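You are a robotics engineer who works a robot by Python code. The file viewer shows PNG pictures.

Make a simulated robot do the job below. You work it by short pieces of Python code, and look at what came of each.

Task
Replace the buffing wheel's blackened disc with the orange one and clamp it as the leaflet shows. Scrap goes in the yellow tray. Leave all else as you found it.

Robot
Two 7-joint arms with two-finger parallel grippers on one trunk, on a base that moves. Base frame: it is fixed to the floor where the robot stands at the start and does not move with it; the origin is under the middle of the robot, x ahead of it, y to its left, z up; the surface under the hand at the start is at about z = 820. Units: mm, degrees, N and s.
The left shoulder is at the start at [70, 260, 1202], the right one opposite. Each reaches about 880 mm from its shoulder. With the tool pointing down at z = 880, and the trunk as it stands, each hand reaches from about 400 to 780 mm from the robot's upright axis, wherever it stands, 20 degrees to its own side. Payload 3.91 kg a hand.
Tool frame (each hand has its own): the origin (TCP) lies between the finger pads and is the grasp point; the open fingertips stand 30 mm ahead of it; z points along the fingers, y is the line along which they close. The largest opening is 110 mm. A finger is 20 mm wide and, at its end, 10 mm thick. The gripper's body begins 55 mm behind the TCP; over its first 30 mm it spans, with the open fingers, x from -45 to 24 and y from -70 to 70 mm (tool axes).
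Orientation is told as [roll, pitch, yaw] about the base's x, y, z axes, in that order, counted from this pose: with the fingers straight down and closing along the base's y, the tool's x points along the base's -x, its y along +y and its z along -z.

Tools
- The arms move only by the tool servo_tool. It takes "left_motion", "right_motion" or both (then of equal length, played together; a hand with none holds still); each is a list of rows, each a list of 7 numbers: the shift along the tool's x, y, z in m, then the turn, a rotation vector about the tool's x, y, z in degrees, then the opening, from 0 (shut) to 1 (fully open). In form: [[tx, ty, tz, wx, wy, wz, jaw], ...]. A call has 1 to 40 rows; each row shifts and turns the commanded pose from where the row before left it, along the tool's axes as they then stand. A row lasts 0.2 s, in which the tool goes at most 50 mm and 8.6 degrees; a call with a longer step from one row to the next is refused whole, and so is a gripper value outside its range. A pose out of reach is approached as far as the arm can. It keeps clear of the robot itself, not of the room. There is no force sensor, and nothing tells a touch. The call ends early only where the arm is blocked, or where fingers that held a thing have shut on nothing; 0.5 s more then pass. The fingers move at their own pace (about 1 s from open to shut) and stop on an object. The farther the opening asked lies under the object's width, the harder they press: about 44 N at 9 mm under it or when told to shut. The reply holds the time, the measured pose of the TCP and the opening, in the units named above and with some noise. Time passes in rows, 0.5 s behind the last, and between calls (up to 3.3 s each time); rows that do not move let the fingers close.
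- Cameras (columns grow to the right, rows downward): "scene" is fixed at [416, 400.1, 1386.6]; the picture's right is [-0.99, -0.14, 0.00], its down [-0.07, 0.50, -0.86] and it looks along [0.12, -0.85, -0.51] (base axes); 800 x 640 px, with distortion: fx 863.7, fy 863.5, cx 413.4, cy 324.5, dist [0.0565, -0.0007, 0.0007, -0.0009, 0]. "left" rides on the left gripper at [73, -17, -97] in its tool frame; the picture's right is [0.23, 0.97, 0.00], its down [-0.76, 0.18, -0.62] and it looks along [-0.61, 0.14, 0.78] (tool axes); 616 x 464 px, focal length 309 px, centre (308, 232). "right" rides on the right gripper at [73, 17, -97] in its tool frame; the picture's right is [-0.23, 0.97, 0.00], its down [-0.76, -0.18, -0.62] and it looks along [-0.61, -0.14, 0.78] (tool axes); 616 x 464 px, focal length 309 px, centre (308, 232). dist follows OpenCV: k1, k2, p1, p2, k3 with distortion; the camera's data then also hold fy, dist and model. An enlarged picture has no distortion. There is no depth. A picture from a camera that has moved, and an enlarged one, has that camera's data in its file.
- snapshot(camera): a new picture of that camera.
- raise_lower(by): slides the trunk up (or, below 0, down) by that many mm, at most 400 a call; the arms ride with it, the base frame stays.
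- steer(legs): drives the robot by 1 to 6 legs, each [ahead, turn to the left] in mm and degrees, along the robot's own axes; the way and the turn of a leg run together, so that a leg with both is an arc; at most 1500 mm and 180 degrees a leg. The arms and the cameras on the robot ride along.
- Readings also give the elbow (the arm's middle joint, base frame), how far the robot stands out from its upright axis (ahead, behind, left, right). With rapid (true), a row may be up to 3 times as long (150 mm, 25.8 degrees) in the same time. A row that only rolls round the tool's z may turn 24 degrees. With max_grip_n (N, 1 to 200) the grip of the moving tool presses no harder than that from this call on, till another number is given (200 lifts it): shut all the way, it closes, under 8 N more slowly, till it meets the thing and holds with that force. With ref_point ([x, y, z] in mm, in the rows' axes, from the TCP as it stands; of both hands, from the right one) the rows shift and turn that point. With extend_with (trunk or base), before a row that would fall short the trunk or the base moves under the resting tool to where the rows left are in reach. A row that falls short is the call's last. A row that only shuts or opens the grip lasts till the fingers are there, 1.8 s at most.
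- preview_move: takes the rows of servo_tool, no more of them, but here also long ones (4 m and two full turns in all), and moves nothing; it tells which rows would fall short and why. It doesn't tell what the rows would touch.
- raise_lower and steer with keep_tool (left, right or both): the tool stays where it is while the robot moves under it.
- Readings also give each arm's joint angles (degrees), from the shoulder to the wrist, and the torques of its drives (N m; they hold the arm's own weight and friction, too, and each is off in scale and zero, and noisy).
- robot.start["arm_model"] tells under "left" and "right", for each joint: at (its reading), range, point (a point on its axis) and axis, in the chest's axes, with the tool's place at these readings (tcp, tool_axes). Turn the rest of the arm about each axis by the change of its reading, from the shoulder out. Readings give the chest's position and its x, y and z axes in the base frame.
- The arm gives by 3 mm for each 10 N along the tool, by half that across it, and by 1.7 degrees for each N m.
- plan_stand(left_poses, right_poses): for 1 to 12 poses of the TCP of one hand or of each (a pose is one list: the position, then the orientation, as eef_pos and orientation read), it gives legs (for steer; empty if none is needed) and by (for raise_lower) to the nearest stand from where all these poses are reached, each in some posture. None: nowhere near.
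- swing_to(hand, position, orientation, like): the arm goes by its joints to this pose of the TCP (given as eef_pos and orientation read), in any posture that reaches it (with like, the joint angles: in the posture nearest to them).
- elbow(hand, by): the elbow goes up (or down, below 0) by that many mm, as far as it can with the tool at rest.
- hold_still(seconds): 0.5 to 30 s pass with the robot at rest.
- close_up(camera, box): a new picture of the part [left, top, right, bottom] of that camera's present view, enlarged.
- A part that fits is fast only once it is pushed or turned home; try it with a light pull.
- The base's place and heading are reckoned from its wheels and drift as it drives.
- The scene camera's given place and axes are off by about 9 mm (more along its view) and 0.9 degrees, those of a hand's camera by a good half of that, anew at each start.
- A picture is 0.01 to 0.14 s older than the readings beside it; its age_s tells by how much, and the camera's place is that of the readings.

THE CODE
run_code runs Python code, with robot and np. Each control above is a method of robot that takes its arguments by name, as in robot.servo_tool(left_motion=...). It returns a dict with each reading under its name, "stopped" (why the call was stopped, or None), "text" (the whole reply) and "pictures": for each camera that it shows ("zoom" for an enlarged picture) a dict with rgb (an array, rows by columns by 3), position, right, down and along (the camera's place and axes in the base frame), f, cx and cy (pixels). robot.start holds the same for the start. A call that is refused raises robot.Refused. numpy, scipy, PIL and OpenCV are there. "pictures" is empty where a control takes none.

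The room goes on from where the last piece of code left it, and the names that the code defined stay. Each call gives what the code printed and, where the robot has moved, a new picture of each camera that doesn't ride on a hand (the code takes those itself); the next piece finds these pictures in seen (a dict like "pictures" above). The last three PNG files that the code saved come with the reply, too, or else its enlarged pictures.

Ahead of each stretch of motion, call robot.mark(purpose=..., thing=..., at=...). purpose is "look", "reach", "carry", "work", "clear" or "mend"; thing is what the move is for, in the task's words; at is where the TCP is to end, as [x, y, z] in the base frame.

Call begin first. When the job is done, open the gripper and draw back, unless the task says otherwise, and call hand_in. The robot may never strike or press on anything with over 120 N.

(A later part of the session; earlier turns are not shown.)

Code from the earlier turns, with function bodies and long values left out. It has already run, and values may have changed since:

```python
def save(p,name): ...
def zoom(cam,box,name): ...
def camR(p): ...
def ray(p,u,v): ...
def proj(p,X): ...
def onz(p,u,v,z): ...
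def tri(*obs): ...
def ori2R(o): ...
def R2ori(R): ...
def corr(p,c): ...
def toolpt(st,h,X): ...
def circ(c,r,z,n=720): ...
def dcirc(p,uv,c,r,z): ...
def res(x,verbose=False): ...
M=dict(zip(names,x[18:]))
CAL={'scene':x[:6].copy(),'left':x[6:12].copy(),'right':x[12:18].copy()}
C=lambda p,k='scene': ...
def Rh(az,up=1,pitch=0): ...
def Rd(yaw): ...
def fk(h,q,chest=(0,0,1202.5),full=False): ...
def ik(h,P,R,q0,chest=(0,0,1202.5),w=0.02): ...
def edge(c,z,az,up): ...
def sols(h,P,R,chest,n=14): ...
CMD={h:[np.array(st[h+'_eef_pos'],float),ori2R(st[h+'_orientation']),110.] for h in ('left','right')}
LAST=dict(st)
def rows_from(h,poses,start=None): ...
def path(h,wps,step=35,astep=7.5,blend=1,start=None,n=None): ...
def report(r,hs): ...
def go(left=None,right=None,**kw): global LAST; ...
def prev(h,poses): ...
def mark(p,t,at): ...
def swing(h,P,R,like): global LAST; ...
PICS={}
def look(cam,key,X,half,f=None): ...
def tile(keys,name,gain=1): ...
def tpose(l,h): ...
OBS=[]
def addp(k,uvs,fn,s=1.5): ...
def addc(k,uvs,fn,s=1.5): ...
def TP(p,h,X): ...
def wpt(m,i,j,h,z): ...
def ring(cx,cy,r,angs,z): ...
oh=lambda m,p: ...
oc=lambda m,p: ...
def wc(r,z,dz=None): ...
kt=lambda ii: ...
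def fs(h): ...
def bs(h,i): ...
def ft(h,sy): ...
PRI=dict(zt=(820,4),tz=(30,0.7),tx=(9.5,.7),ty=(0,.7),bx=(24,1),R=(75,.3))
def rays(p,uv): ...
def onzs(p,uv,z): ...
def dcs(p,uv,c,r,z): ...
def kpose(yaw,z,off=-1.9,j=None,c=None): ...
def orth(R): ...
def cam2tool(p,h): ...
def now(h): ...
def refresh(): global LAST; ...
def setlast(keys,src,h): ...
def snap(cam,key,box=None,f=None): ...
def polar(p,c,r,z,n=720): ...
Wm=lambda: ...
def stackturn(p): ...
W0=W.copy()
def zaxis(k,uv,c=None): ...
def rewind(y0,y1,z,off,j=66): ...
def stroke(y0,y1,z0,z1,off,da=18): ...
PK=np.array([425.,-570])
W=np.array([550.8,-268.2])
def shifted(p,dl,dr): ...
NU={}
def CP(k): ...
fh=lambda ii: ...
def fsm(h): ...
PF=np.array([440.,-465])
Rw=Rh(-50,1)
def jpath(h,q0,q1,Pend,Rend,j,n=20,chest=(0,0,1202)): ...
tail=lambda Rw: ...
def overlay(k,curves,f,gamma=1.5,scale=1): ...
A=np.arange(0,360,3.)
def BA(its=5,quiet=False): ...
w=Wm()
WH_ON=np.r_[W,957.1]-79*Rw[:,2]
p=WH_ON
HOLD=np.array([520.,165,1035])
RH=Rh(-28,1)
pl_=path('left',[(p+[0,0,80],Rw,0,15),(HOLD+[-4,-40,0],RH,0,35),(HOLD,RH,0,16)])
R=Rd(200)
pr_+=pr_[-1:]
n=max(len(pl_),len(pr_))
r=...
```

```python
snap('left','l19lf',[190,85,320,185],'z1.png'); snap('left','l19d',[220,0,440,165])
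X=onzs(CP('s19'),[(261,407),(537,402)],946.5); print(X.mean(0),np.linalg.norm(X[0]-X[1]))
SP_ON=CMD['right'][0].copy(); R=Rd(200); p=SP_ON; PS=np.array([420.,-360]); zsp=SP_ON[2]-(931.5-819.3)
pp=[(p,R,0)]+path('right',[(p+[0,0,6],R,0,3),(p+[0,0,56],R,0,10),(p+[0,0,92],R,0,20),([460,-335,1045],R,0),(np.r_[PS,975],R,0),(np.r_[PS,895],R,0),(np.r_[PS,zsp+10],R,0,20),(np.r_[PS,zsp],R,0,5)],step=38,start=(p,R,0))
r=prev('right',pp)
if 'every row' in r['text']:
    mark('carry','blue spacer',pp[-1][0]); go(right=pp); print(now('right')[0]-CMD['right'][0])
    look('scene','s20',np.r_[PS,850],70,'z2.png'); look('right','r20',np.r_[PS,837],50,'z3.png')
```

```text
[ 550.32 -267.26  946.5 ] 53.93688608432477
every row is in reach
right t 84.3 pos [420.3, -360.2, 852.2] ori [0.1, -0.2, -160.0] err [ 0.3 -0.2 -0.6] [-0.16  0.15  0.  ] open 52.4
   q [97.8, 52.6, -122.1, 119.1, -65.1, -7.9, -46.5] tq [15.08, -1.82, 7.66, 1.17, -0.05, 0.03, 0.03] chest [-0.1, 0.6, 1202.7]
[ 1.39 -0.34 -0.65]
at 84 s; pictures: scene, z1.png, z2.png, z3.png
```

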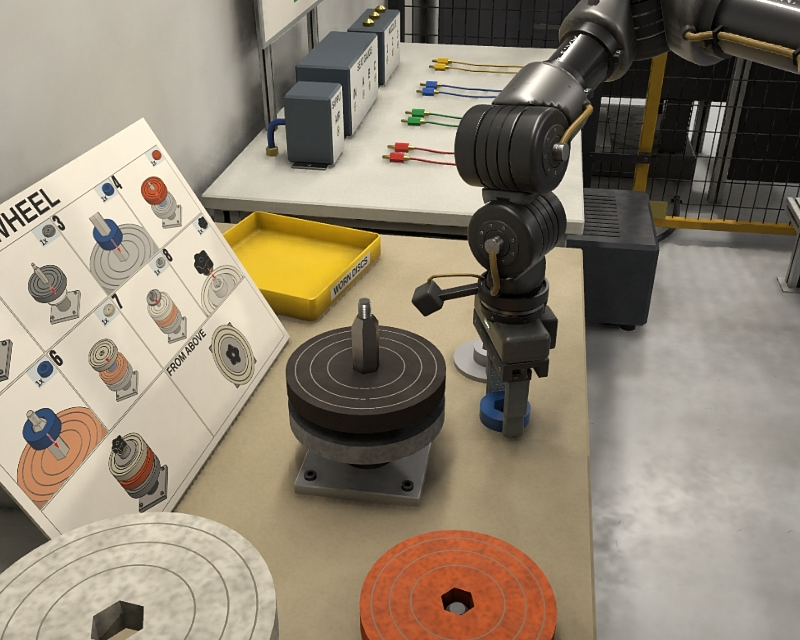

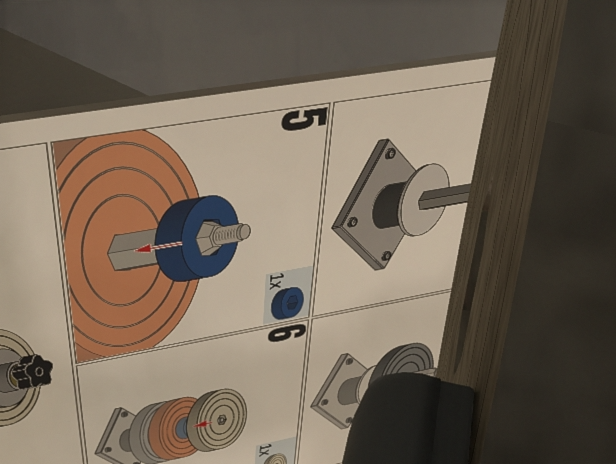

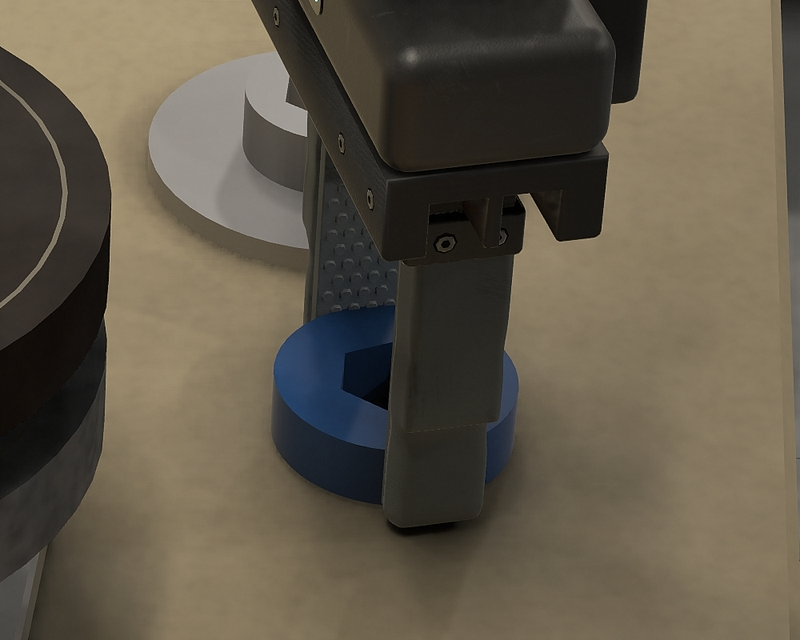

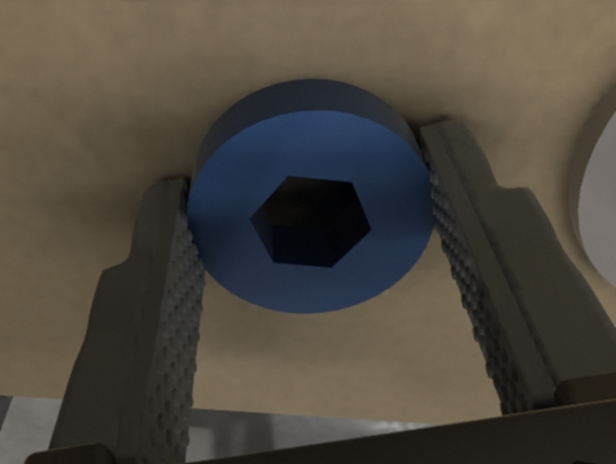

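```python
SP_PARK=CMD['right'][0].copy()
def box(x,y,z,n=4): return np.array(np.meshgrid(np.linspace(*x,n),np.linspace(*y,n),np.linspace(*z,n))).reshape(3,-1).T
def hand_pts(h,j):
    s=1 if h=='right' else -1; j=max(j,19); e=max(56,j/2+17)
    return dict(f=np.vstack([box((-10,10),(j/2,j/2+11),(-55,30),7),box((-10,10),(-j/2-11,-j/2),(-55,30),7)]),
      body=np.vstack([box((-24,24),(-e,e),(-75,-55),6),box((-45,24),(-55,55),(-115,-75),6)]),cam=box((58,105),(s*13-24,s*13+24),(-128,-80)),wrist=np.vstack([box((-40,40),(-40,40),(-150,-115)),box((-52,52),(-52,52),(-240,-150),5)]))
def dcyl(X,c,r,z0,z1):
    a=np.hypot(X[:,0]-c[0],X[:,1]-c[1])-r; b=np.maximum(X[:,2]-z1,z0-X[:,2]); return np.where((a>0)&(b>0),np.hypot(a,b),np.maximum(a,b))
def dtable(X):
    a=333-X[:,0]; b=X[:,2]-820; return np.where((a>0)&(b>0),np.hypot(a,b),np.maximum(a,b))
OBST=dict(table=dtable,wheel=lambda X:dcyl(X,W,75,820,932),shaft=lambda X:dcyl(X,W,13,820,1003),fl=lambda X:dcyl(X,PF,45,820,842),kn=lambda X:dcyl(X,PK,28,820,844),sp=lambda X:dcyl(X,PS,27,820,835),orange=lambda X:dcyl(X,[M['ox'],M['oy']],75,840,861))
def clear(h,poses,thr=30):
    best={}
    for i,(P,R,j) in enumerate(poses):
        for pn,X in hand_pts(h,j).items():
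            Y=X@R.T+P
            for on,fn in OBST.items():
                d=fn(Y).min()
                if d<thr and d<best.get((pn,on),(1e9,))[0]: best[(pn,on)]=(round(float(d),1),i)
    print(len(poses),best)
qr=np.array(LAST['right_joint angles']); p=SP_PARK; R=Rd(200)
for az in (20,40):
    Rb=Rh(az,-1); P1=p+[0,0,90]; q1,e=ik('right',P1,R,qr); P2=np.r_[W,950]-150*Rb[:,2]; q2,e2=ik('right',P2,Rb,np.array([10,60,-50,125,20,-12,-55.])); print(q1,q2,e,e2)
    sv=CMD['right']; CMD['right']=[P1,R,74]; wps=jpath('right',q1,q2,P2,Rb,27,n=8); CMD['right']=sv
    for a,b,c in wps: print(a.round(),b[:,2],b[:,0])
    clear('right',wps)
    tl=[(np.r_[W,922]-114*Rb[:,2],Rb,27),(np.r_[W,922]-79*Rb[:,2],Rb,27),(np.r_[W,1030]-79*Rb[:,2],Rb,27)]
    prev('right',[(P1,R,74)]+wps+tl)
    pp=path('right',[(p+[0,0,50],R,74),(P2,Rb,27)]); clear('right',pp[2:]); prev('right',pp+tl)
```

```text
[ 114.13   53.28 -124.38  125.34  -70.      3.31  -41.65] [-14.25  66.97 -44.78 135.67  44.8   -8.01 -57.93] 0.0014232804547190574 0.0025729821795949562
[ 402. -267.  899.] [-0.03  0.33 -0.94] [0.92 0.37 0.1 ]
[ 383. -190.  888.] [-0.03  0.61 -0.79] [0.94 0.29 0.19]
[ 375. -139.  898.] [ 0.05  0.82 -0.58] [0.96 0.11 0.24]
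[ 381. -120.  919.] [ 0.2   0.91 -0.36] [ 0.97 -0.12  0.23]
[ 396. -133.  937.] [ 0.4   0.9  -0.18] [ 0.91 -0.38  0.17]
[ 411. -176.  947.] [ 0.62  0.78 -0.06] [ 0.78 -0.62  0.1 ]
[ 418. -241.  950.] [ 0.81  0.58 -0.01] [ 0.58 -0.81  0.03]
[ 410. -320.  950.] [ 0.94  0.34 -0.  ] [ 0.34 -0.94  0.  ]
8 {('cam', 'shaft'): (26.8, 0), ('f', 'table'): (27.7, 1), ('cam', 'wheel'): (13.8, 1), ('f', 'orange'): (3.6, 2)}
every row is in reach
16 {}
every row is in reach
[ 114.13   53.28 -124.38  125.34  -70.      3.31  -41.65] [  1.59  81.38 -54.52 118.9   35.52  17.01 -32.37] 0.0014232804547190574 0.00026848176543254324
[ 407. -287.  904.] [-0.04  0.32 -0.95] [0.96 0.27 0.05]
[ 400. -232.  890.] [-0.03  0.59 -0.81] [0.99 0.15 0.06]
[ 403. -202.  891.] [ 0.05  0.77 -0.63] [ 1.   -0.02  0.05]
[ 414. -199.  899.] [ 0.19  0.87 -0.45] [ 0.98 -0.2   0.02]
[ 427. -221.  908.] [ 0.36  0.88 -0.3 ] [ 0.93 -0.38 -0.01]
[ 437. -262.  919.] [ 0.52  0.83 -0.18] [ 0.84 -0.54 -0.03]
[ 440. -313.  932.] [ 0.66  0.74 -0.08] [ 0.74 -0.67 -0.03]
[ 436. -365.  950.] [ 0.77  0.64 -0.  ] [ 0.64 -0.77  0.  ]
8 {('cam', 'shaft'): (29.4, 0), ('cam', 'wheel'): (-13.3, 2), ('f', 'wheel'): (14.5, 6)}
every row is in reach
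14 {}
every row is in reach
at 84 s; pictures: scene
```

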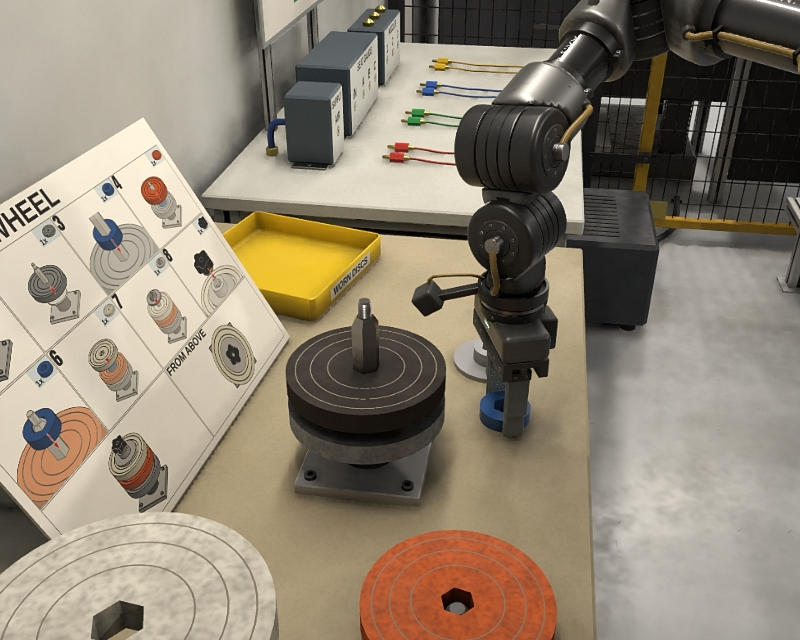

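```python
Rb=Rh(20,-1); p=SP_PARK; R=Rd(200)
pp=[(p,R,74)]+path('right',[(p+[0,0,45],R,74,18),(np.r_[W,940]-150*Rb[:,2],Rb,27),(np.r_[W,924]-128*Rb[:,2],Rb,27,14),(np.r_[W,922.5]-114*Rb[:,2],Rb,27,6)],start=(p,R,74),astep=8)
clear('right',pp[4:]); r=prev('right',pp)
if 'every row' in r['text']:
    mark('reach','blackened disc',pp[-1][0]); go(right=pp+pp[-1:]); print(LAST['right_elbow'],now('right')[0]-CMD['right'][0])
    snap('right','r21',None,'z1.png'); look('right','r21z',np.r_[W,930]-75*Rb[:,2],50,'z2.png'); look('scene','s21',np.r_[W,925]-110*Rb[:,2],75,'z3.png')
TR=onzs(CP('zs4'),[(450,477),(718,216),(226,126),(92,217),(233,434)],M['t1z']); print(TR)
```

```text
19 {('f', 'sp'): (29.5, 2), ('f', 'wheel'): (9.0, 18)}
every row is in reach
right t 89.7 pos [443.8, -307.3, 921.6] ori [-90.1, 0.3, 110.4] err [ 0.12 -0.11 -0.9 ] [-0.25 -0.2   0.4 ] open 26.2
   q [38.3, 65.8, -110.2, 128.0, 69.5, -9.7, -54.5] tq [6.96, 11.78, 5.24, 6.7, 0.86, 0.83, 0.06] chest [0.0, 0.3, 1202.4]
[176.1, -593.9, 1053.8] [ 1.83  1.02 -0.14]
[[ 669.15 -518.06  854.43]
 [ 621.19 -717.13  854.43]
 [ 817.73 -765.09  854.43]
 [ 840.79 -680.61  854.43]
 [ 743.67 -534.09  854.43]]
at 90 s; pictures: scene, z1.png, z2.png, z3.png
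```

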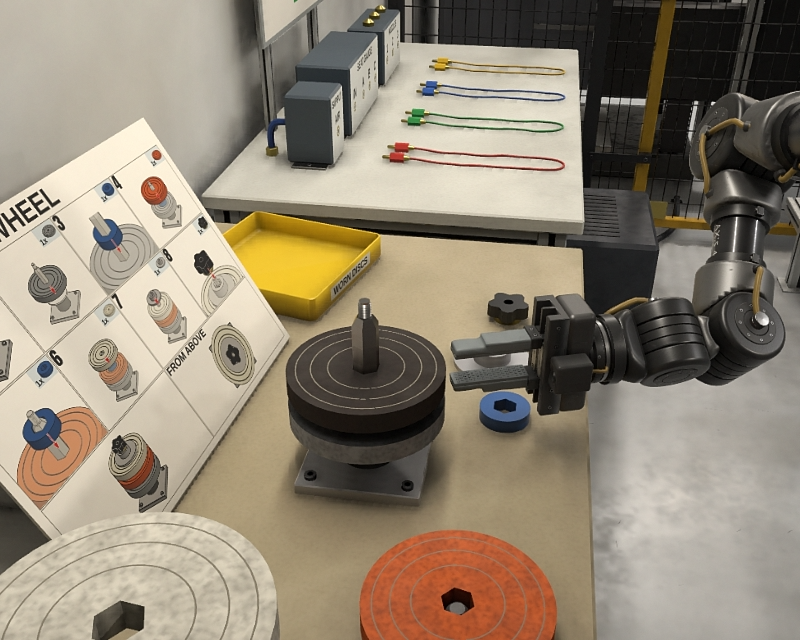

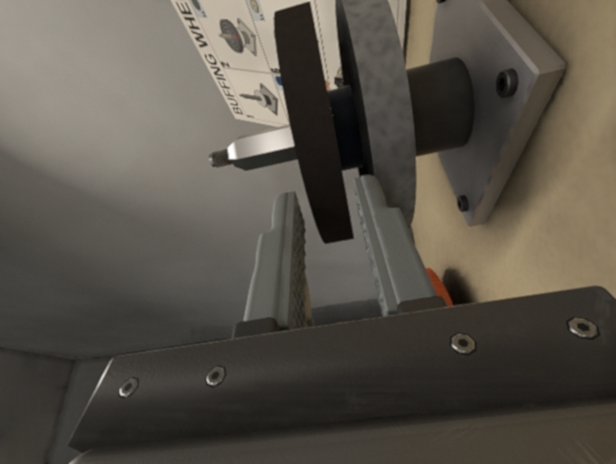

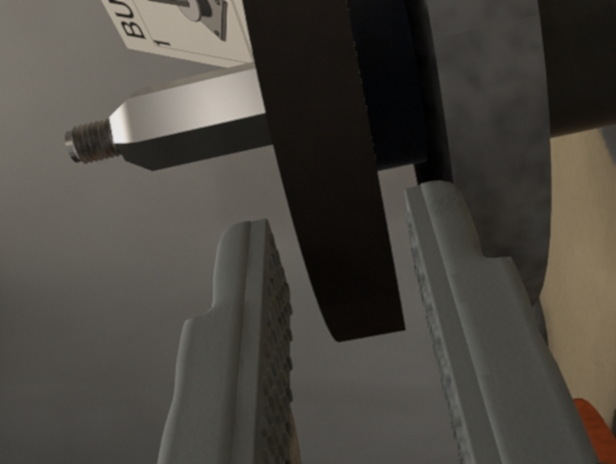

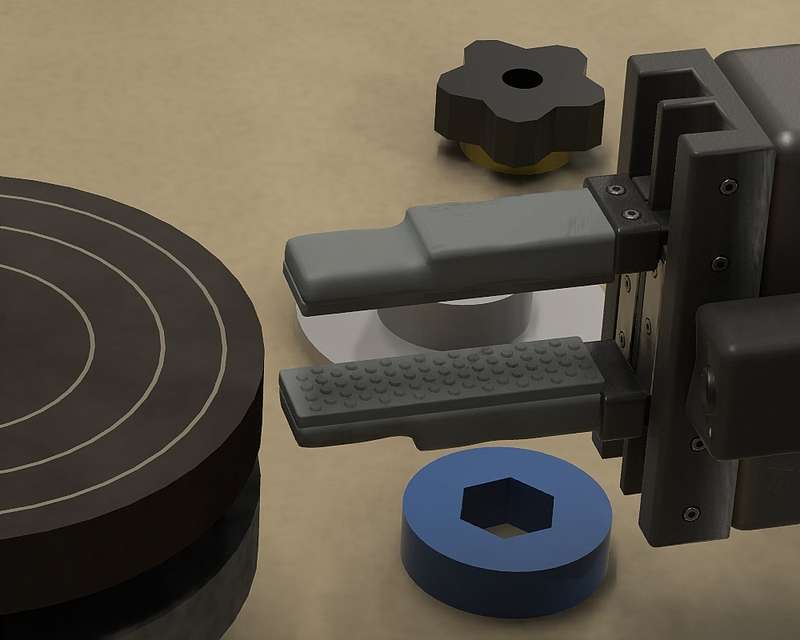

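```python
M['thb']=20.
addc('r21z',[(243,0),(273,145),(305,265)],wc('R','zbl'),2); addc('r21z',[(347,0),(377,168),(395,270)],wc('R','zbl','thb'),2); addc('r21z',[(426,0),(452,175)],wc('R','zg'),2)
addp('r21z',(69,147),lambda m,p:[m['wx'],m['wy'],m['zs']],2); addp('r21z',(405,188),ft('right',1),2); addp('r21z',(267,219),ft('right',-1),2)
addp('s21',[(617,190),(631,215)],fsm('right'),2)
for i,uv in ((0,(729,187)),(1,(720,264)),(3,(691,514))): addp('s21',uv,lambda m,p,i=i: TP(p,'right',[-m['bx'],[-m['b2'],-m['b1'],m['b1'],m['b2']][i],m['bz']]),2)
BA()
w=Wm(); overlay('r21z',[ring(*w,75,A,z) for z in (M['zbl'],M['zbl']-M['thb'],M['zg'])]+[ring(*w,5,A[::4],M['zs'])],'z1.png',2,1.5)
print(tpose(CP('r21z')['last'],'right')[0],CMD['right'][0])
snap('scene','s21t',[205,195,395,335],'z2.png')
print(onzs(CP('r1'),[(17,223),(166,222),(82,315),(193,285)],M['t1z']))
```

```text
{'scene': array([ 6.61, -4.16,  7.39,  0.82,  0.04,  0.43]), 'left': array([-2.4 ,  0.09,  1.91, -0.07, -0.19, -0.21]), 'right': array([-9.13, -6.52, -2.95, -0.25, -0.12, -0.6 ])}
wx 550.8±0.4; wy -268.6±0.4; pa -0.3±0.3; bh 47.0±0.3; zb 835.4±0.9; ph 59.6±0.4; zp 830.1±1.0; zt 820.4±1.3; ox 441.6±0.5; oy -68.5±0.7; oz 861.2±0.8; oa 1.8±0.5; hr 13.5±0.1; R 74.9±0.2; zw 967.3±0.6; th 20.6±0.3; fr 45.0±0.2; zf 973.5±0.6; sx 5.5±0.1; sy 71.2±0.4; sz -48.7±0.6; zk 1013.3±0.6; zbl 932.6±0.6; zg 898.0±0.7; hubr 22.1±0.3; zh 989.5±0.6; kr 26.9±0.1; ka 53.9±0.3; bx 23.5±0.2; b1 25.2±0.1; b2 45.9±0.2; bz -64.2±0.6; tx 9.5±0.3; ty 0.9±0.2; tz 29.7±0.5; t1x 669.7±1.3; t1y -518.3±2.0; t1z 854.7±1.7; ha 30.6±0.5; zs 1003.5±0.6; pkx 428.3±0.7; pky -570.3±1.3; pkz 843.1±1.2; thb 20.0±0.3
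[('zl3', [-0.6, 2.6])]
[ 444.21 -306.8   922.26] [ 443.68 -307.19  922.5 ]
[[ 618.24 -711.51  854.68]
 [ 670.   -509.13  854.68]
 [ 819.37 -766.62  854.68]
 [ 798.38 -534.11  854.68]]
at 90 s; pictures: z1.png, z2.png
```

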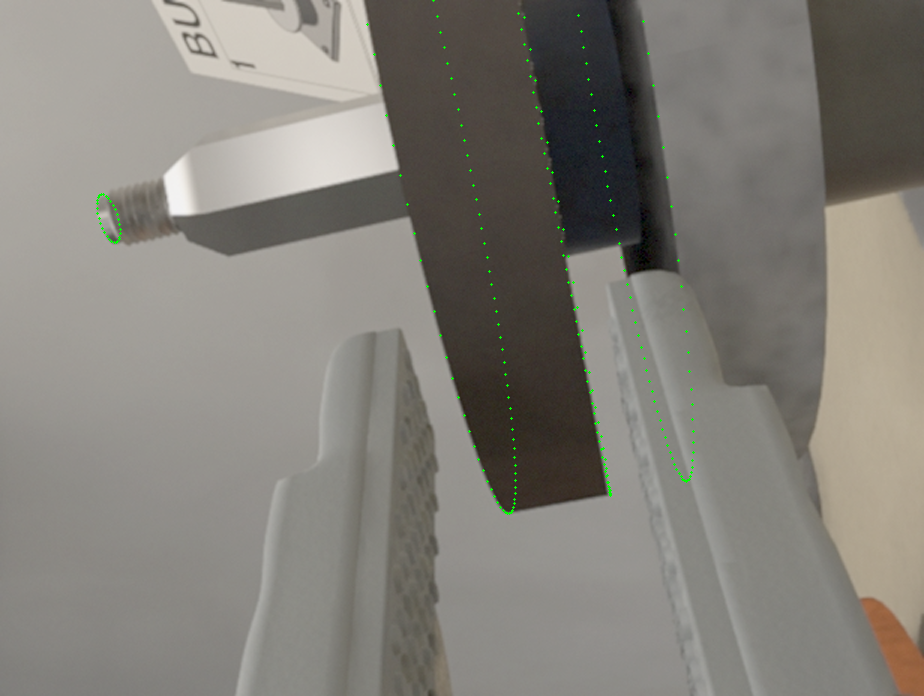

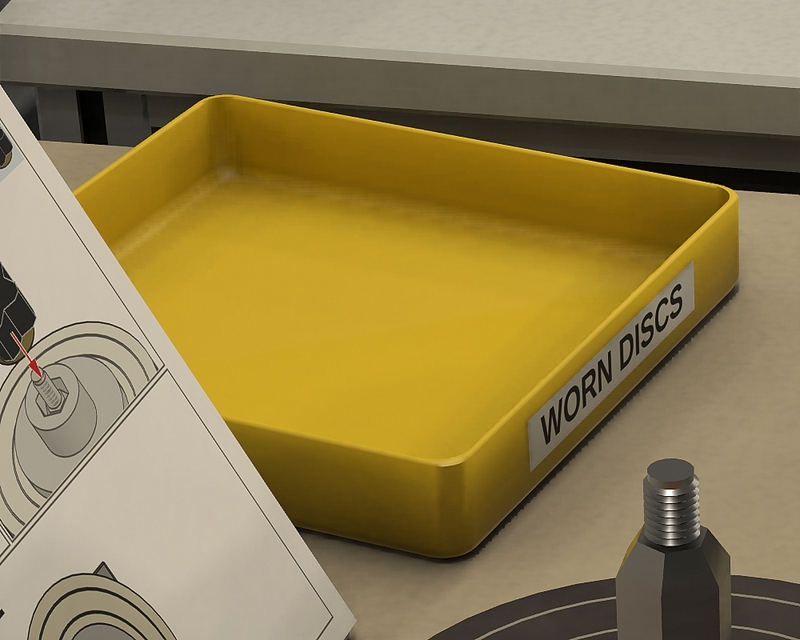

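```python
TC=np.array([743.7,-640.5]); AZT=-14; ut=np.array([np.cos(np.radians(AZT)),np.sin(np.radians(AZT))]); ZF=823
def traypose(al,ph,d,j,dz=0,cmdj=None):
    a=np.radians(al); N=np.r_[TC+ut*(86-150*np.cos(a)),ZF+150*np.sin(a)+dz]; R=Rh(AZT,-1,ph)
    return (N+(d-30)*R[:,2]-j/2*R[:,1],R,j if cmdj is None else cmdj)
BL=np.r_[W,922.8]-79*Rb[:,2]; p=BL
p1=path('right',[(CMD['right'][0]+[0,0,1.7]+4*Rb[:,2],Rb,27,4.4),(p+[0,0,1.4],Rb,27)],step=9,blend=0.3)+[(p,Rb,27),(p,Rb,0)]
p2=path('right',[(p+[0,0,6],Rb,0,3),(p+[0,0,76],Rb,0,10)],start=(p,Rb,0))
Rm=Rh(0,-1,10)
p3=path('right',[(p+[0,0,112],Rb,0,18),([540,-470,1025],Rm,0),traypose(30,30,26,20,70,0),traypose(30,30,26,20,25,0)+(15,)],start=p2[-1])
p4=[traypose(30,30,26,20,0,0),traypose(18,42,22,55),traypose(5,52,3,66),traypose(5,52,-60,66)]
r=prev('right',p1[-2:]+p2[-1:]+p3+p4)
if 'every row' in r['text']:
    mark('reach','blackened disc',p); go(right=p1)
    mark('carry','blackened disc',p4[0][0]); go(right=p2)
    look('scene','s22',np.r_[W0,1000],62,'z1.png'); look('right','r22',np.r_[W,985],60,'z2.png')
```

```text
every row is in reach
right t 91.5 pos [475.8, -296.6, 923.0] ori [-90.3, -0.1, 110.4] err [-0.76 -1.38  0.2 ] [ 0.2  -0.25  0.4 ] open 19.7
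   q [41.2, 62.9, -107.7, 124.4, 66.2, -13.5, -51.1] tq [6.72, 9.73, 5.36, 5.36, 0.68, 0.62, 0.01] chest [-0.3, 0.4, 1202.4]
right t 93.7 pos [477.2, -294.1, 997.8] ori [-89.9, -0.2, 110.3] err [ 0.64  1.12 -1.  ] [0.15 0.16 0.3 ] open 19.6
   q [47.9, 68.6, -105.8, 136.2, 61.2, -21.5, -53.6] tq [8.82, 10.51, 7.49, 6.13, 1.16, 1.41, -0.02] chest [0.8, -0.4, 1203.1]
at 94 s; pictures: scene, z1.png, z2.png
```

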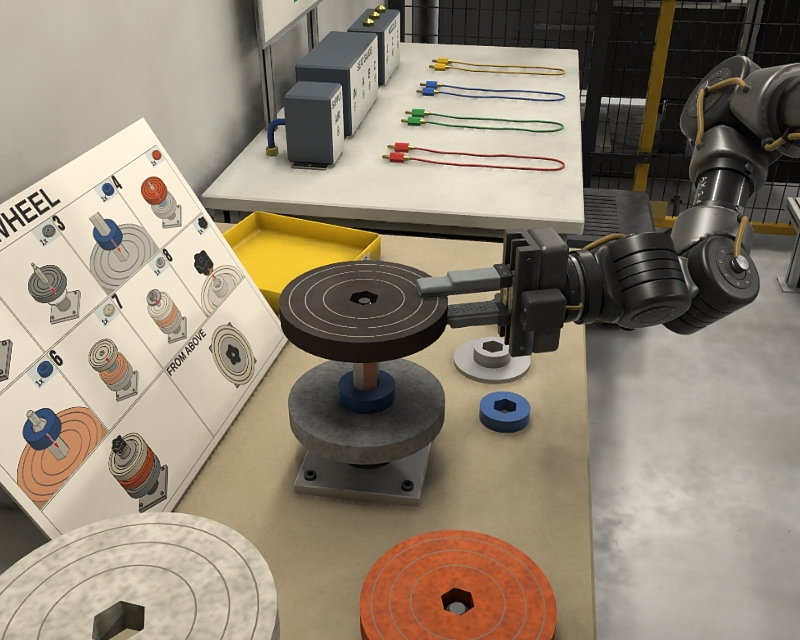

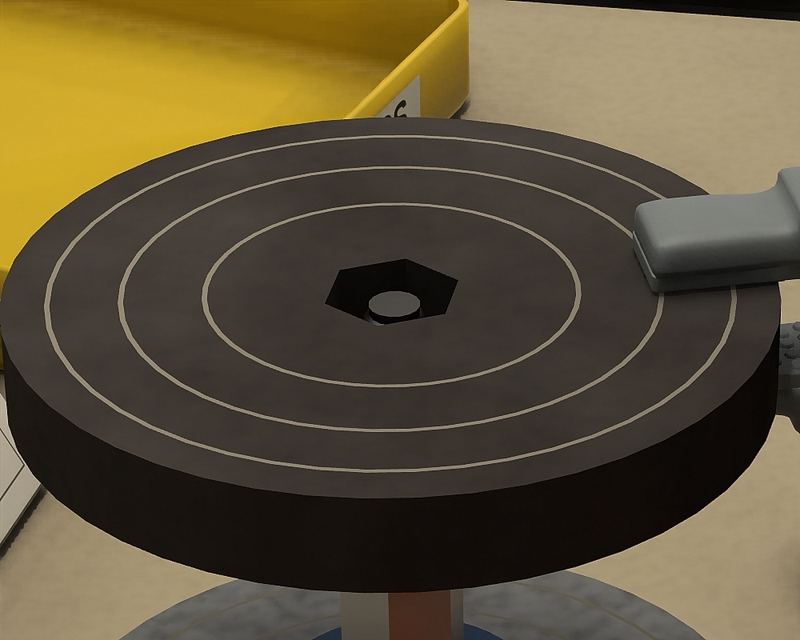

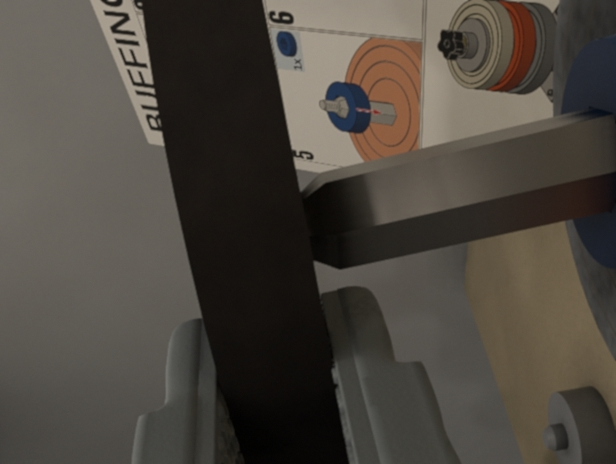

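```python
print(zaxis('s22',np.mean([(339,269),(406,259),(458,280),(445,314),(377,325),(325,303)],0)))
mark('carry','blackened disc',p4[0][0]); go(right=p3+p3[-1:])
snap('scene','s23',[190,150,450,340],'z1.png'); snap('right','r23',None,'z2.png')
def trayrim(z,h=105):
    vt=np.array([-ut[1],ut[0]]); t=np.linspace(-h,h,22); return np.array([np.r_[TC+a*ut+b*vt,z] for a,b in [(x,s*h) for x in t for s in (-1,1)]+[(s*h,x) for x in t for s in (-1,1)]])
def heldisc(P,R,y): t=np.radians(A); return np.c_[75*np.cos(t),np.full(len(t),y),79+75*np.sin(t)]@R.T+P
cv_=[trayrim(855),heldisc(*CMD['right'][:2],10),heldisc(*CMD['right'][:2],-10)]
overlay('s23',cv_,'z1.png',1.2); overlay('r23',cv_,'z2.png',1.2,1.5)
```

```text
[ 551.36 -268.45 1006.21]
right t 98.3 pos [704.3, -628.0, 933.0] ori [-60.0, -0.1, 76.2] err [ 1.71  2.25 -0.66] [ 0.1  -0.02  0.2 ] open 19.6
   q [73.7, 63.9, -93.4, 69.0, -11.9, -16.5, 9.6] tq [16.91, 6.77, 11.02, 0.13, 1.63, -0.27, -0.01] chest [0.4, -0.2, 1202.8]
at 98 s; pictures: scene, z1.png, z2.png
```

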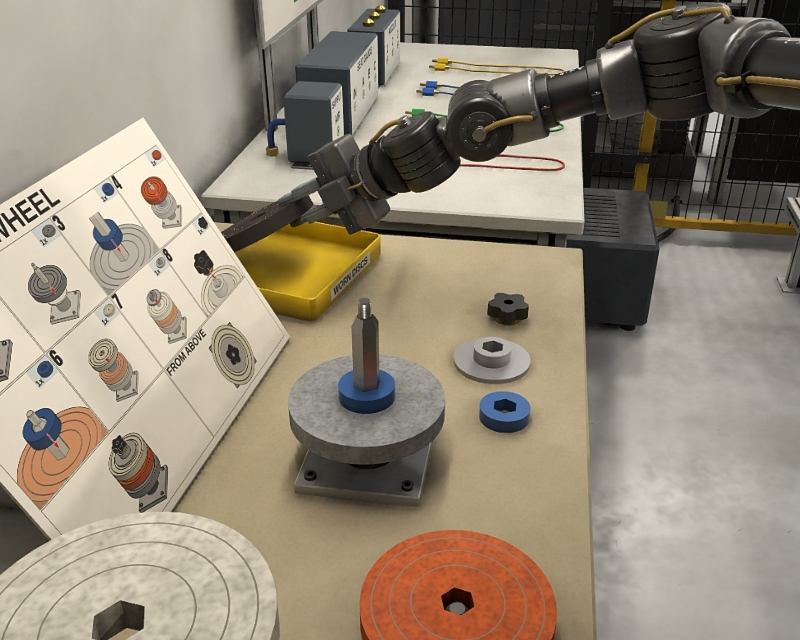

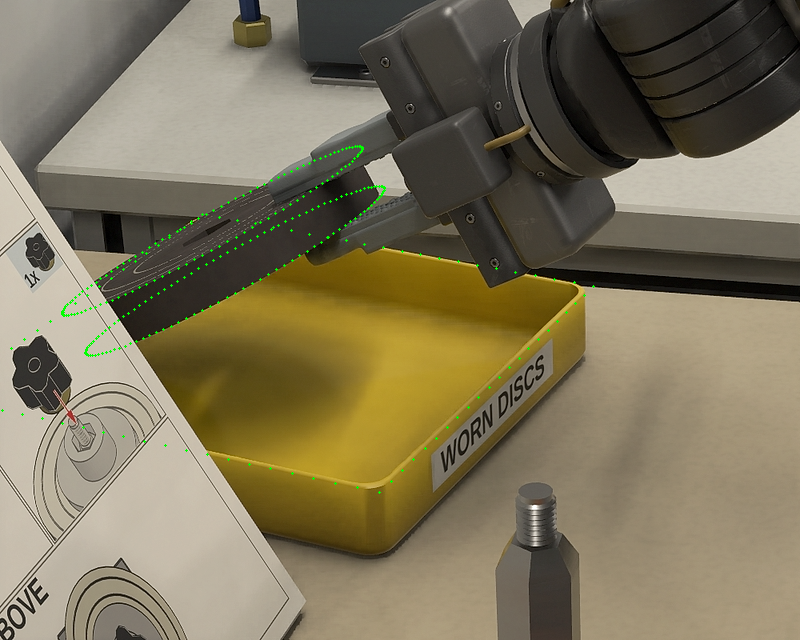

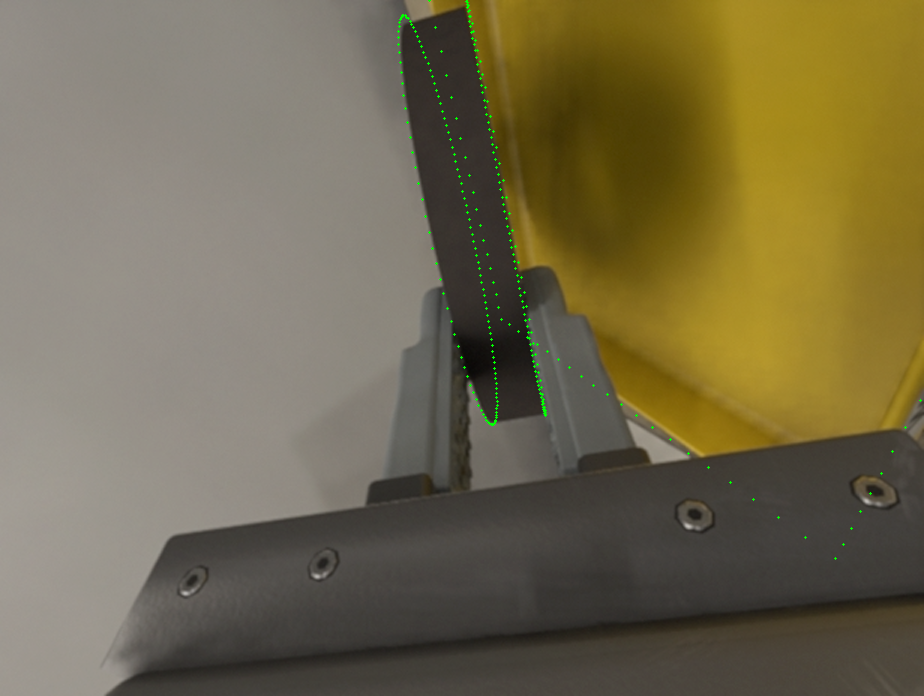

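```python
a=traypose(30,30,26,20,0.5,0)
p5=path('right',[traypose(30,30,26,20,8,0)+(9,),a+(4,)],blend=0.3)+[a,(a[0],a[1],42),(a[0],a[1],66)]
p5+=[traypose(21.2+(5.2-21.2)*s,30+22*s,24-20*s**1.5,66) for s in (0.2,0.4,0.6,0.78,0.91,1)]
p6=[traypose(5.2,52,d,66) for d in (-2,-10,-30,-60)]
mark('carry','blackened disc',p5[-1][0]); go(right=p5)
snap('scene','s24',[190,150,450,340],'z1.png')
if not LAST['stopped']:
    mark('clear','blackened disc',p6[-1][0]); go(right=p6)
    snap('scene','s25',[190,150,450,340],'z2.png'); snap('right','r25',None,'z3.png')
```

```text
right t 102.5 pos [692.9, -627.0, 876.2] ori [-38.1, -0.2, 76.0] err [ 1.    0.58 -1.2 ] [ 0.17 -0.15 -0.  ] open 65.5
   q [79.0, 54.3, -97.4, 51.7, -36.0, -3.8, 13.0] tq [18.07, 2.95, 7.66, -1.51, 1.16, -0.07, -0.03] chest [1.1, 0.4, 1202.8]
right t 103.8 pos [652.9, -616.8, 926.6] ori [-38.2, 0.0, 76.0] err [-0.77  1.25 -1.23] [-0.05 -0.19  0.  ] open 65.5
   q [84.1, 63.8, -94.8, 69.8, -43.3, -11.5, 16.8] tq [15.9, 1.12, 9.73, -0.64, 0.98, -0.13, -0.05] chest [1.1, 0.6, 1202.8]
at 104 s; pictures: scene, z1.png, z2.png, z3.png
```

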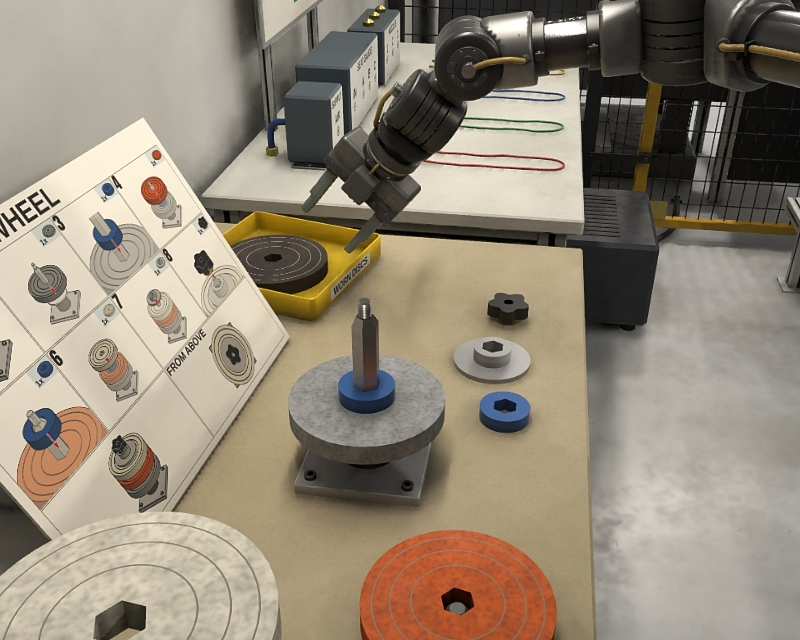

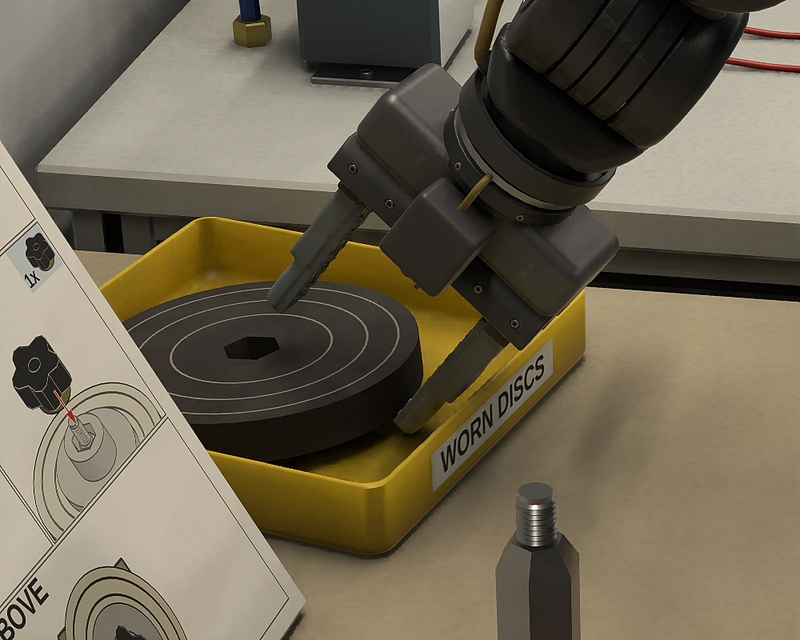

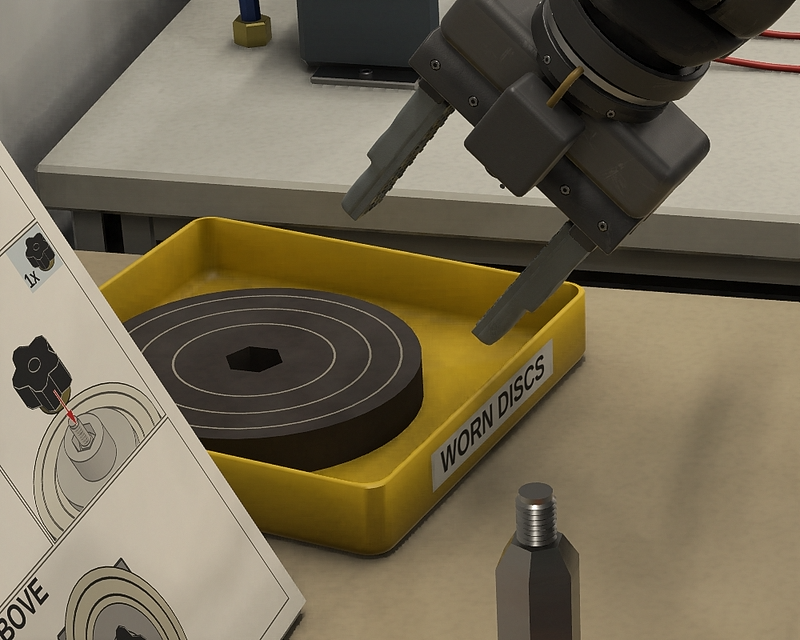

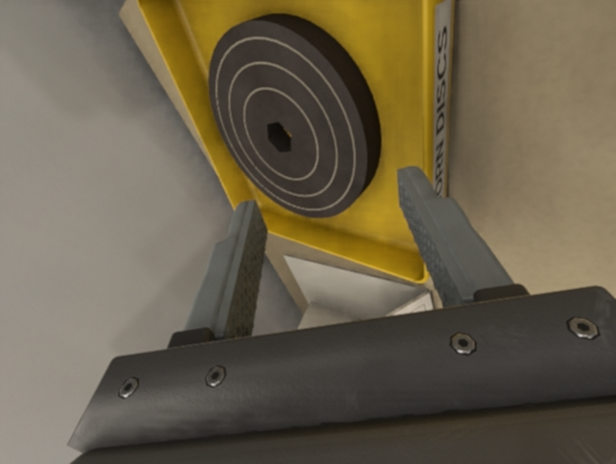

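```python
O=np.array([M['ox'],M['oy']]); OBST['wheel']=lambda X:dcyl(X,W,75,820,899)
print((M['oa']-75-M['ha'])%60)
for azp in (15,20):
    Ro=Rh(azp,-1)
    pp=path('right',[([560,-560,955],Rh(-5,-1,33),40),([400,-370,945],Rh(azp+5,-1,5),30),([333,-170,900],Ro,28),(np.r_[O,858]-124*Ro[:,2],Ro,28,22),(np.r_[O,852.5]-114*Ro[:,2],Ro,28,6)],step=42)
    clear('right',pp); g=np.r_[O,851.5]-79*Ro[:,2]; clear('right',[(g,Ro,28)])
    for azi in (azp-16.2,azp+43.8):
        Ri=Rh(azi,-1); print(azp,azi,len(pp))
        prev('right',pp+[(g,Ro,28),(g+[0,0,40],Ro,0),(g+[20,-30,130],Rh(azp+(azi-azp)*.2,-1),0),(np.r_[W,1035]-79*Ri[:,2],Ri,0),(np.r_[W,922]-79*Ri[:,2],Ri,0),(np.r_[W,924]-130*Ri[:,2],Ri,0)])
```

```text
16.215996318828033
20 {('f', 'orange'): (9.1, 19), ('f', 'table'): (7.5, 19)}
1 {('f', 'table'): (6.5, 0), ('f', 'orange'): (2.5, 0), ('body', 'table'): (14.6, 0), ('cam', 'table'): (17.8, 0)}
15 -1.1999999999999993 20
right hand would fall short: row 23, 24, 25 (row 23: joint 4 at its end (1 is at the shoulder); short by 9.0 mm and 0.0 degrees; another posture of the arm reaches the last pose; with extend_with the robot looks for a place from which the rows are in reach)
15 58.8 20
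right hand would fall short: row 23, 24 (row 23: joint 4 at its end (1 is at the shoulder); short by 21.0 mm and 2.0 degrees; another posture of the arm reaches the last pose; with extend_with the robot looks for a place from which the rows are in reach)
20 {('f', 'orange'): (9.1, 19), ('f', 'table'): (7.5, 19)}
1 {('f', 'table'): (6.5, 0), ('f', 'orange'): (2.5, 0), ('body', 'table'): (9.1, 0), ('cam', 'table'): (4.9, 0)}
20 3.8000000000000007 20
right hand would fall short: row 23, 24 (row 23: joint 4 at its end (1 is at the shoulder); short by 20.0 mm and 1.0 degrees; another posture of the arm reaches the last pose; with extend_with the robot looks for a place from which the rows are in reach)
20 63.8 20
right hand would fall short: row 23 (row 23: joint 4 at its end (1 is at the shoulder); short by 21.0 mm and 2.0 degrees; another posture of the arm reaches the last pose; with extend_with the robot looks for a place from which the rows are in reach)
at 104 s; pictures: scene
```

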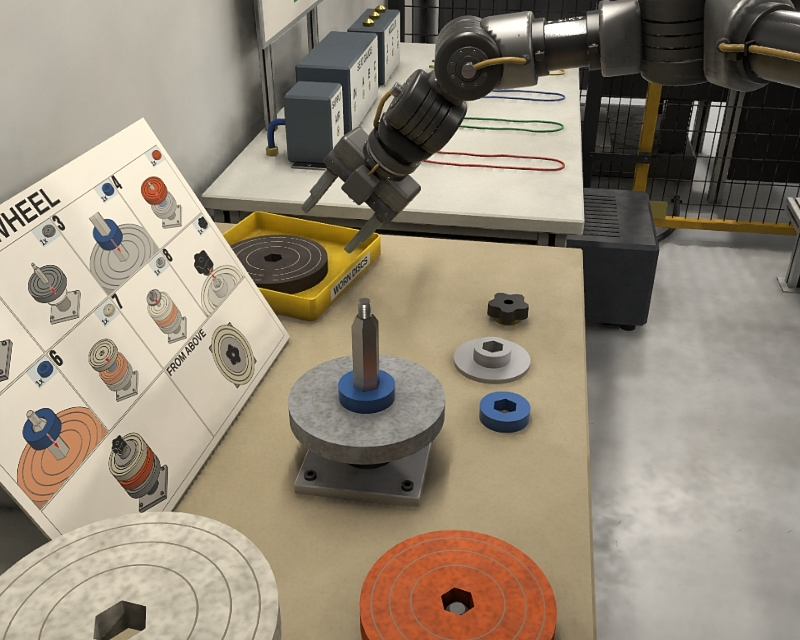

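```python
azp=15; Ro=Rh(azp,-1); Ri=Rh(azp+43.8,-1)
pp=path('right',[([560,-560,955],Rh(-5,-1,33),40),([400,-370,945],Rh(azp+5,-1,5),30),([333,-170,900],Ro,28),(np.r_[O,858]-124*Ro[:,2],Ro,28,22),(np.r_[O,852.5]-114*Ro[:,2],Ro,28,6)],step=42)
pp=[(a,b,28) for a,b,c in pp]
g=np.r_[O,851.5]-79*Ro[:,2]
carry=[(g+[0,0,30],Ro,0,8),(g+[12,0,65],Ro,0,25),([440,-110,975],Rh(20,-1),0),([497,-200,1035],Rh(35,-1),0),(np.r_[W,1035]-79*Ri[:,2],Ri,0,28)]
ins=[(np.r_[W,922]-79*Ri[:,2],Ri,0),(np.r_[W,924]-125*Ri[:,2],Ri,27)]
clear('right',path('right',carry+ins,start=(g,Ro,0)),40)
r=prev('right',pp+[(g,Ro,28)]+[c[:3] for c in carry]+ins)
if 'every row' in r['text']:
    mark('reach','orange disc',pp[-1][0]); go(right=pp+pp[-1:]); print(LAST['right_elbow'],now('right')[0]-CMD['right'][0])
    snap('right','r26',None,'z1.png'); look('right','r26z',np.r_[O,850]-70*Ro[:,2],55,'z2.png'); snap('scene','s26',[420,440,700,640],'z3.png')
```

```text
21 {('f', 'table'): (18.9, 0), ('f', 'orange'): (-10.4, 1), ('body', 'table'): (14.4, 2), ('cam', 'table'): (17.9, 0), ('body', 'orange'): (35.8, 5), ('f', 'shaft'): (14.5, 14), ('f', 'wheel'): (7.9, 19), ('body', 'fl'): (26.0, 20), ('body', 'sp'): (37.6, 19), ('wrist', 'fl'): (30.4, 20), ('wrist', 'kn'): (28.0, 20)}
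every row is in reach
right t 108.3 pos [331.0, -98.6, 852.8] ori [-89.8, 0.3, 105.4] err [-0.53 -0.58  0.3 ] [-0.34  0.11  0.4 ] open 27.7
   q [-5.5, 26.5, -81.4, 124.5, 67.0, -1.7, -97.9] tq [0.86, 0.39, 0.62, 9.23, -0.33, 1.07, -0.04] chest [-0.0, 0.8, 1201.7]
[39.5, -401.3, 851.5] [ 1.1  -0.35  0.46]
at 108 s; pictures: scene, z1.png, z2.png, z3.png
```

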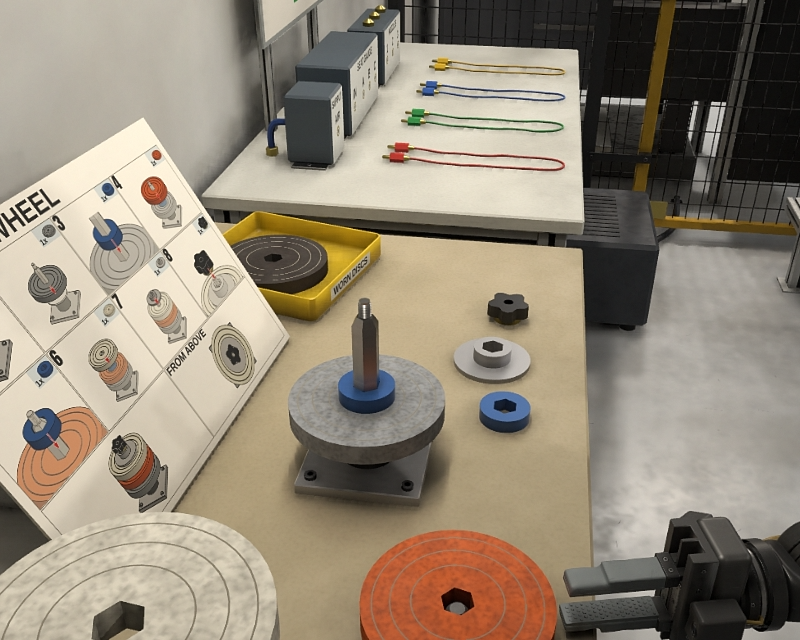

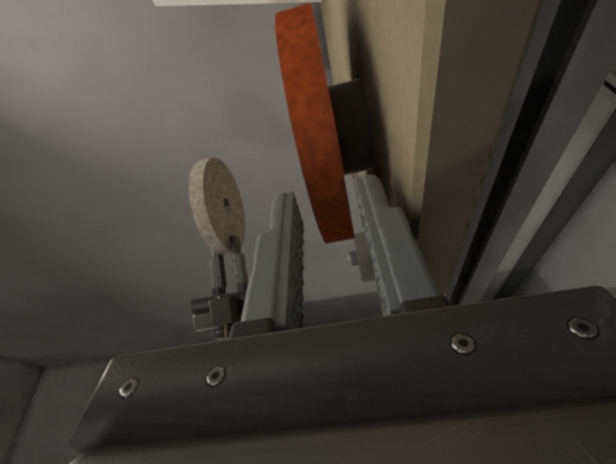

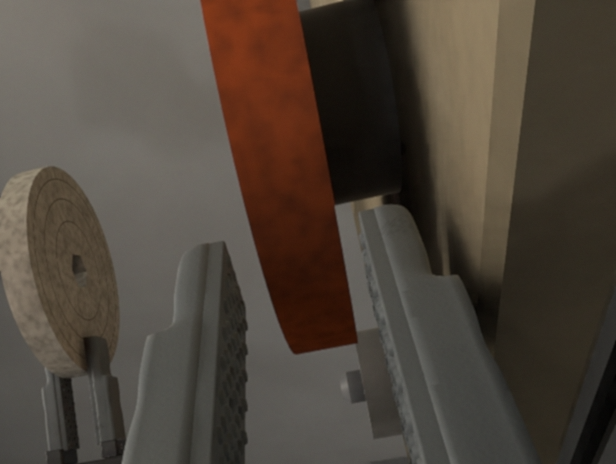

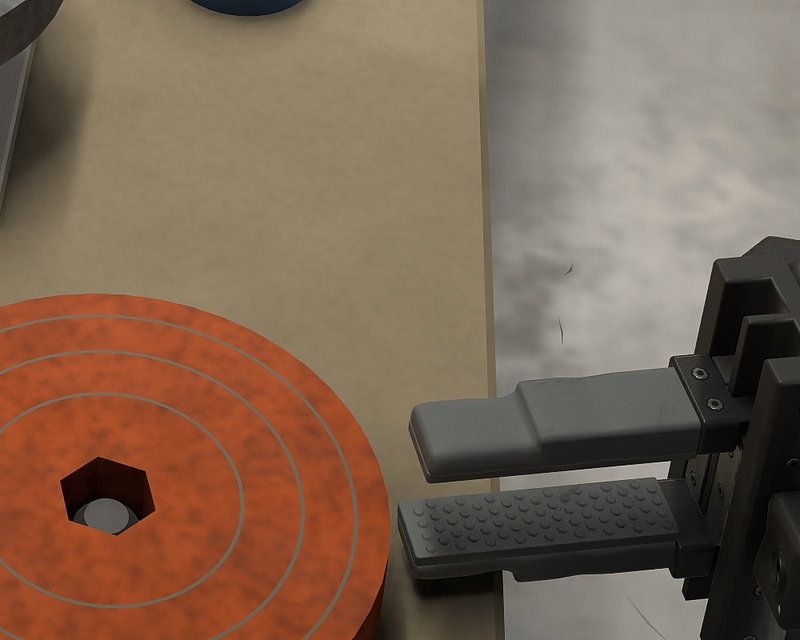

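```python
M['tho']=20.
addc('r26z',[(201,0),(228,140),(262,265)],oc,2); addc('r26z',[(298,0),(322,135),(345,265)],lambda m,p:((m['ox'],m['oy']),m['R'],m['oz']-m['tho']),2)
addp('r26z',(360,211),ft('right',1),2); addp('r26z',(224,241),ft('right',-1),2)
addp('s26',[(700,373),(715,404)],fsm('right'),2)
BA()
O=np.array([M['ox'],M['oy']]); te=onzs(CP('s26'),[(497,380),(485,40)],817); print(te)
overlay('r26z',[ring(*O,75,A,z) for z in (M['oz'],M['oz']-M['tho'])]+[np.c_[np.full(60,333),np.linspace(-200,0,60),np.full(60,817)]],'z1.png',1.5,1.5)
print(tpose(CP('r26z')['last'],'right')[0],CMD['right'][0])
```

```text
{'scene': array([ 6.22, -4.4 ,  7.71,  0.82,  0.01,  0.38]), 'left': array([-2.34,  0.15,  1.77, -0.05, -0.16, -0.24]), 'right': array([-8.75, -6.49, -3.06, -0.22,  0.05, -0.69])}
wx 550.9±0.4; wy -268.8±0.4; pa -0.4±0.3; bh 47.0±0.3; zb 835.6±0.8; ph 59.4±0.4; zp 830.3±1.0; zt 820.4±1.2; ox 442.0±0.5; oy -68.5±0.6; oz 861.6±0.7; oa 1.7±0.5; hr 13.4±0.1; R 74.9±0.2; zw 967.5±0.5; th 20.6±0.3; fr 44.9±0.1; zf 973.7±0.6; sx 5.5±0.1; sy 71.2±0.4; sz -48.9±0.5; zk 1013.5±0.5; zbl 932.7±0.6; zg 898.2±0.6; hubr 22.1±0.3; zh 989.7±0.5; kr 26.9±0.1; ka 53.8±0.3; bx 23.5±0.2; b1 25.2±0.1; b2 45.9±0.2; bz -64.4±0.5; tx 9.5±0.3; ty 0.9±0.2; tz 29.6±0.5; t1x 669.8±1.3; t1y -519.1±2.0; t1z 854.6±1.7; ha 30.5±0.5; zs 1003.7±0.6; pkx 428.3±0.7; pky -570.3±1.3; pkz 843.3±1.2; thb 19.9±0.4; tho 20.9±0.3
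[('zl3', [-0.7, 2.5]), ('r26z', [-2.5, -2.7, 0.1])]
[[ 331.42 -169.94  817.  ]
 [ 330.93 -336.04  817.  ]]
[331.63 -98.2  852.28] [331.53 -98.02 852.5 ]
at 108 s; pictures: z1.png
```

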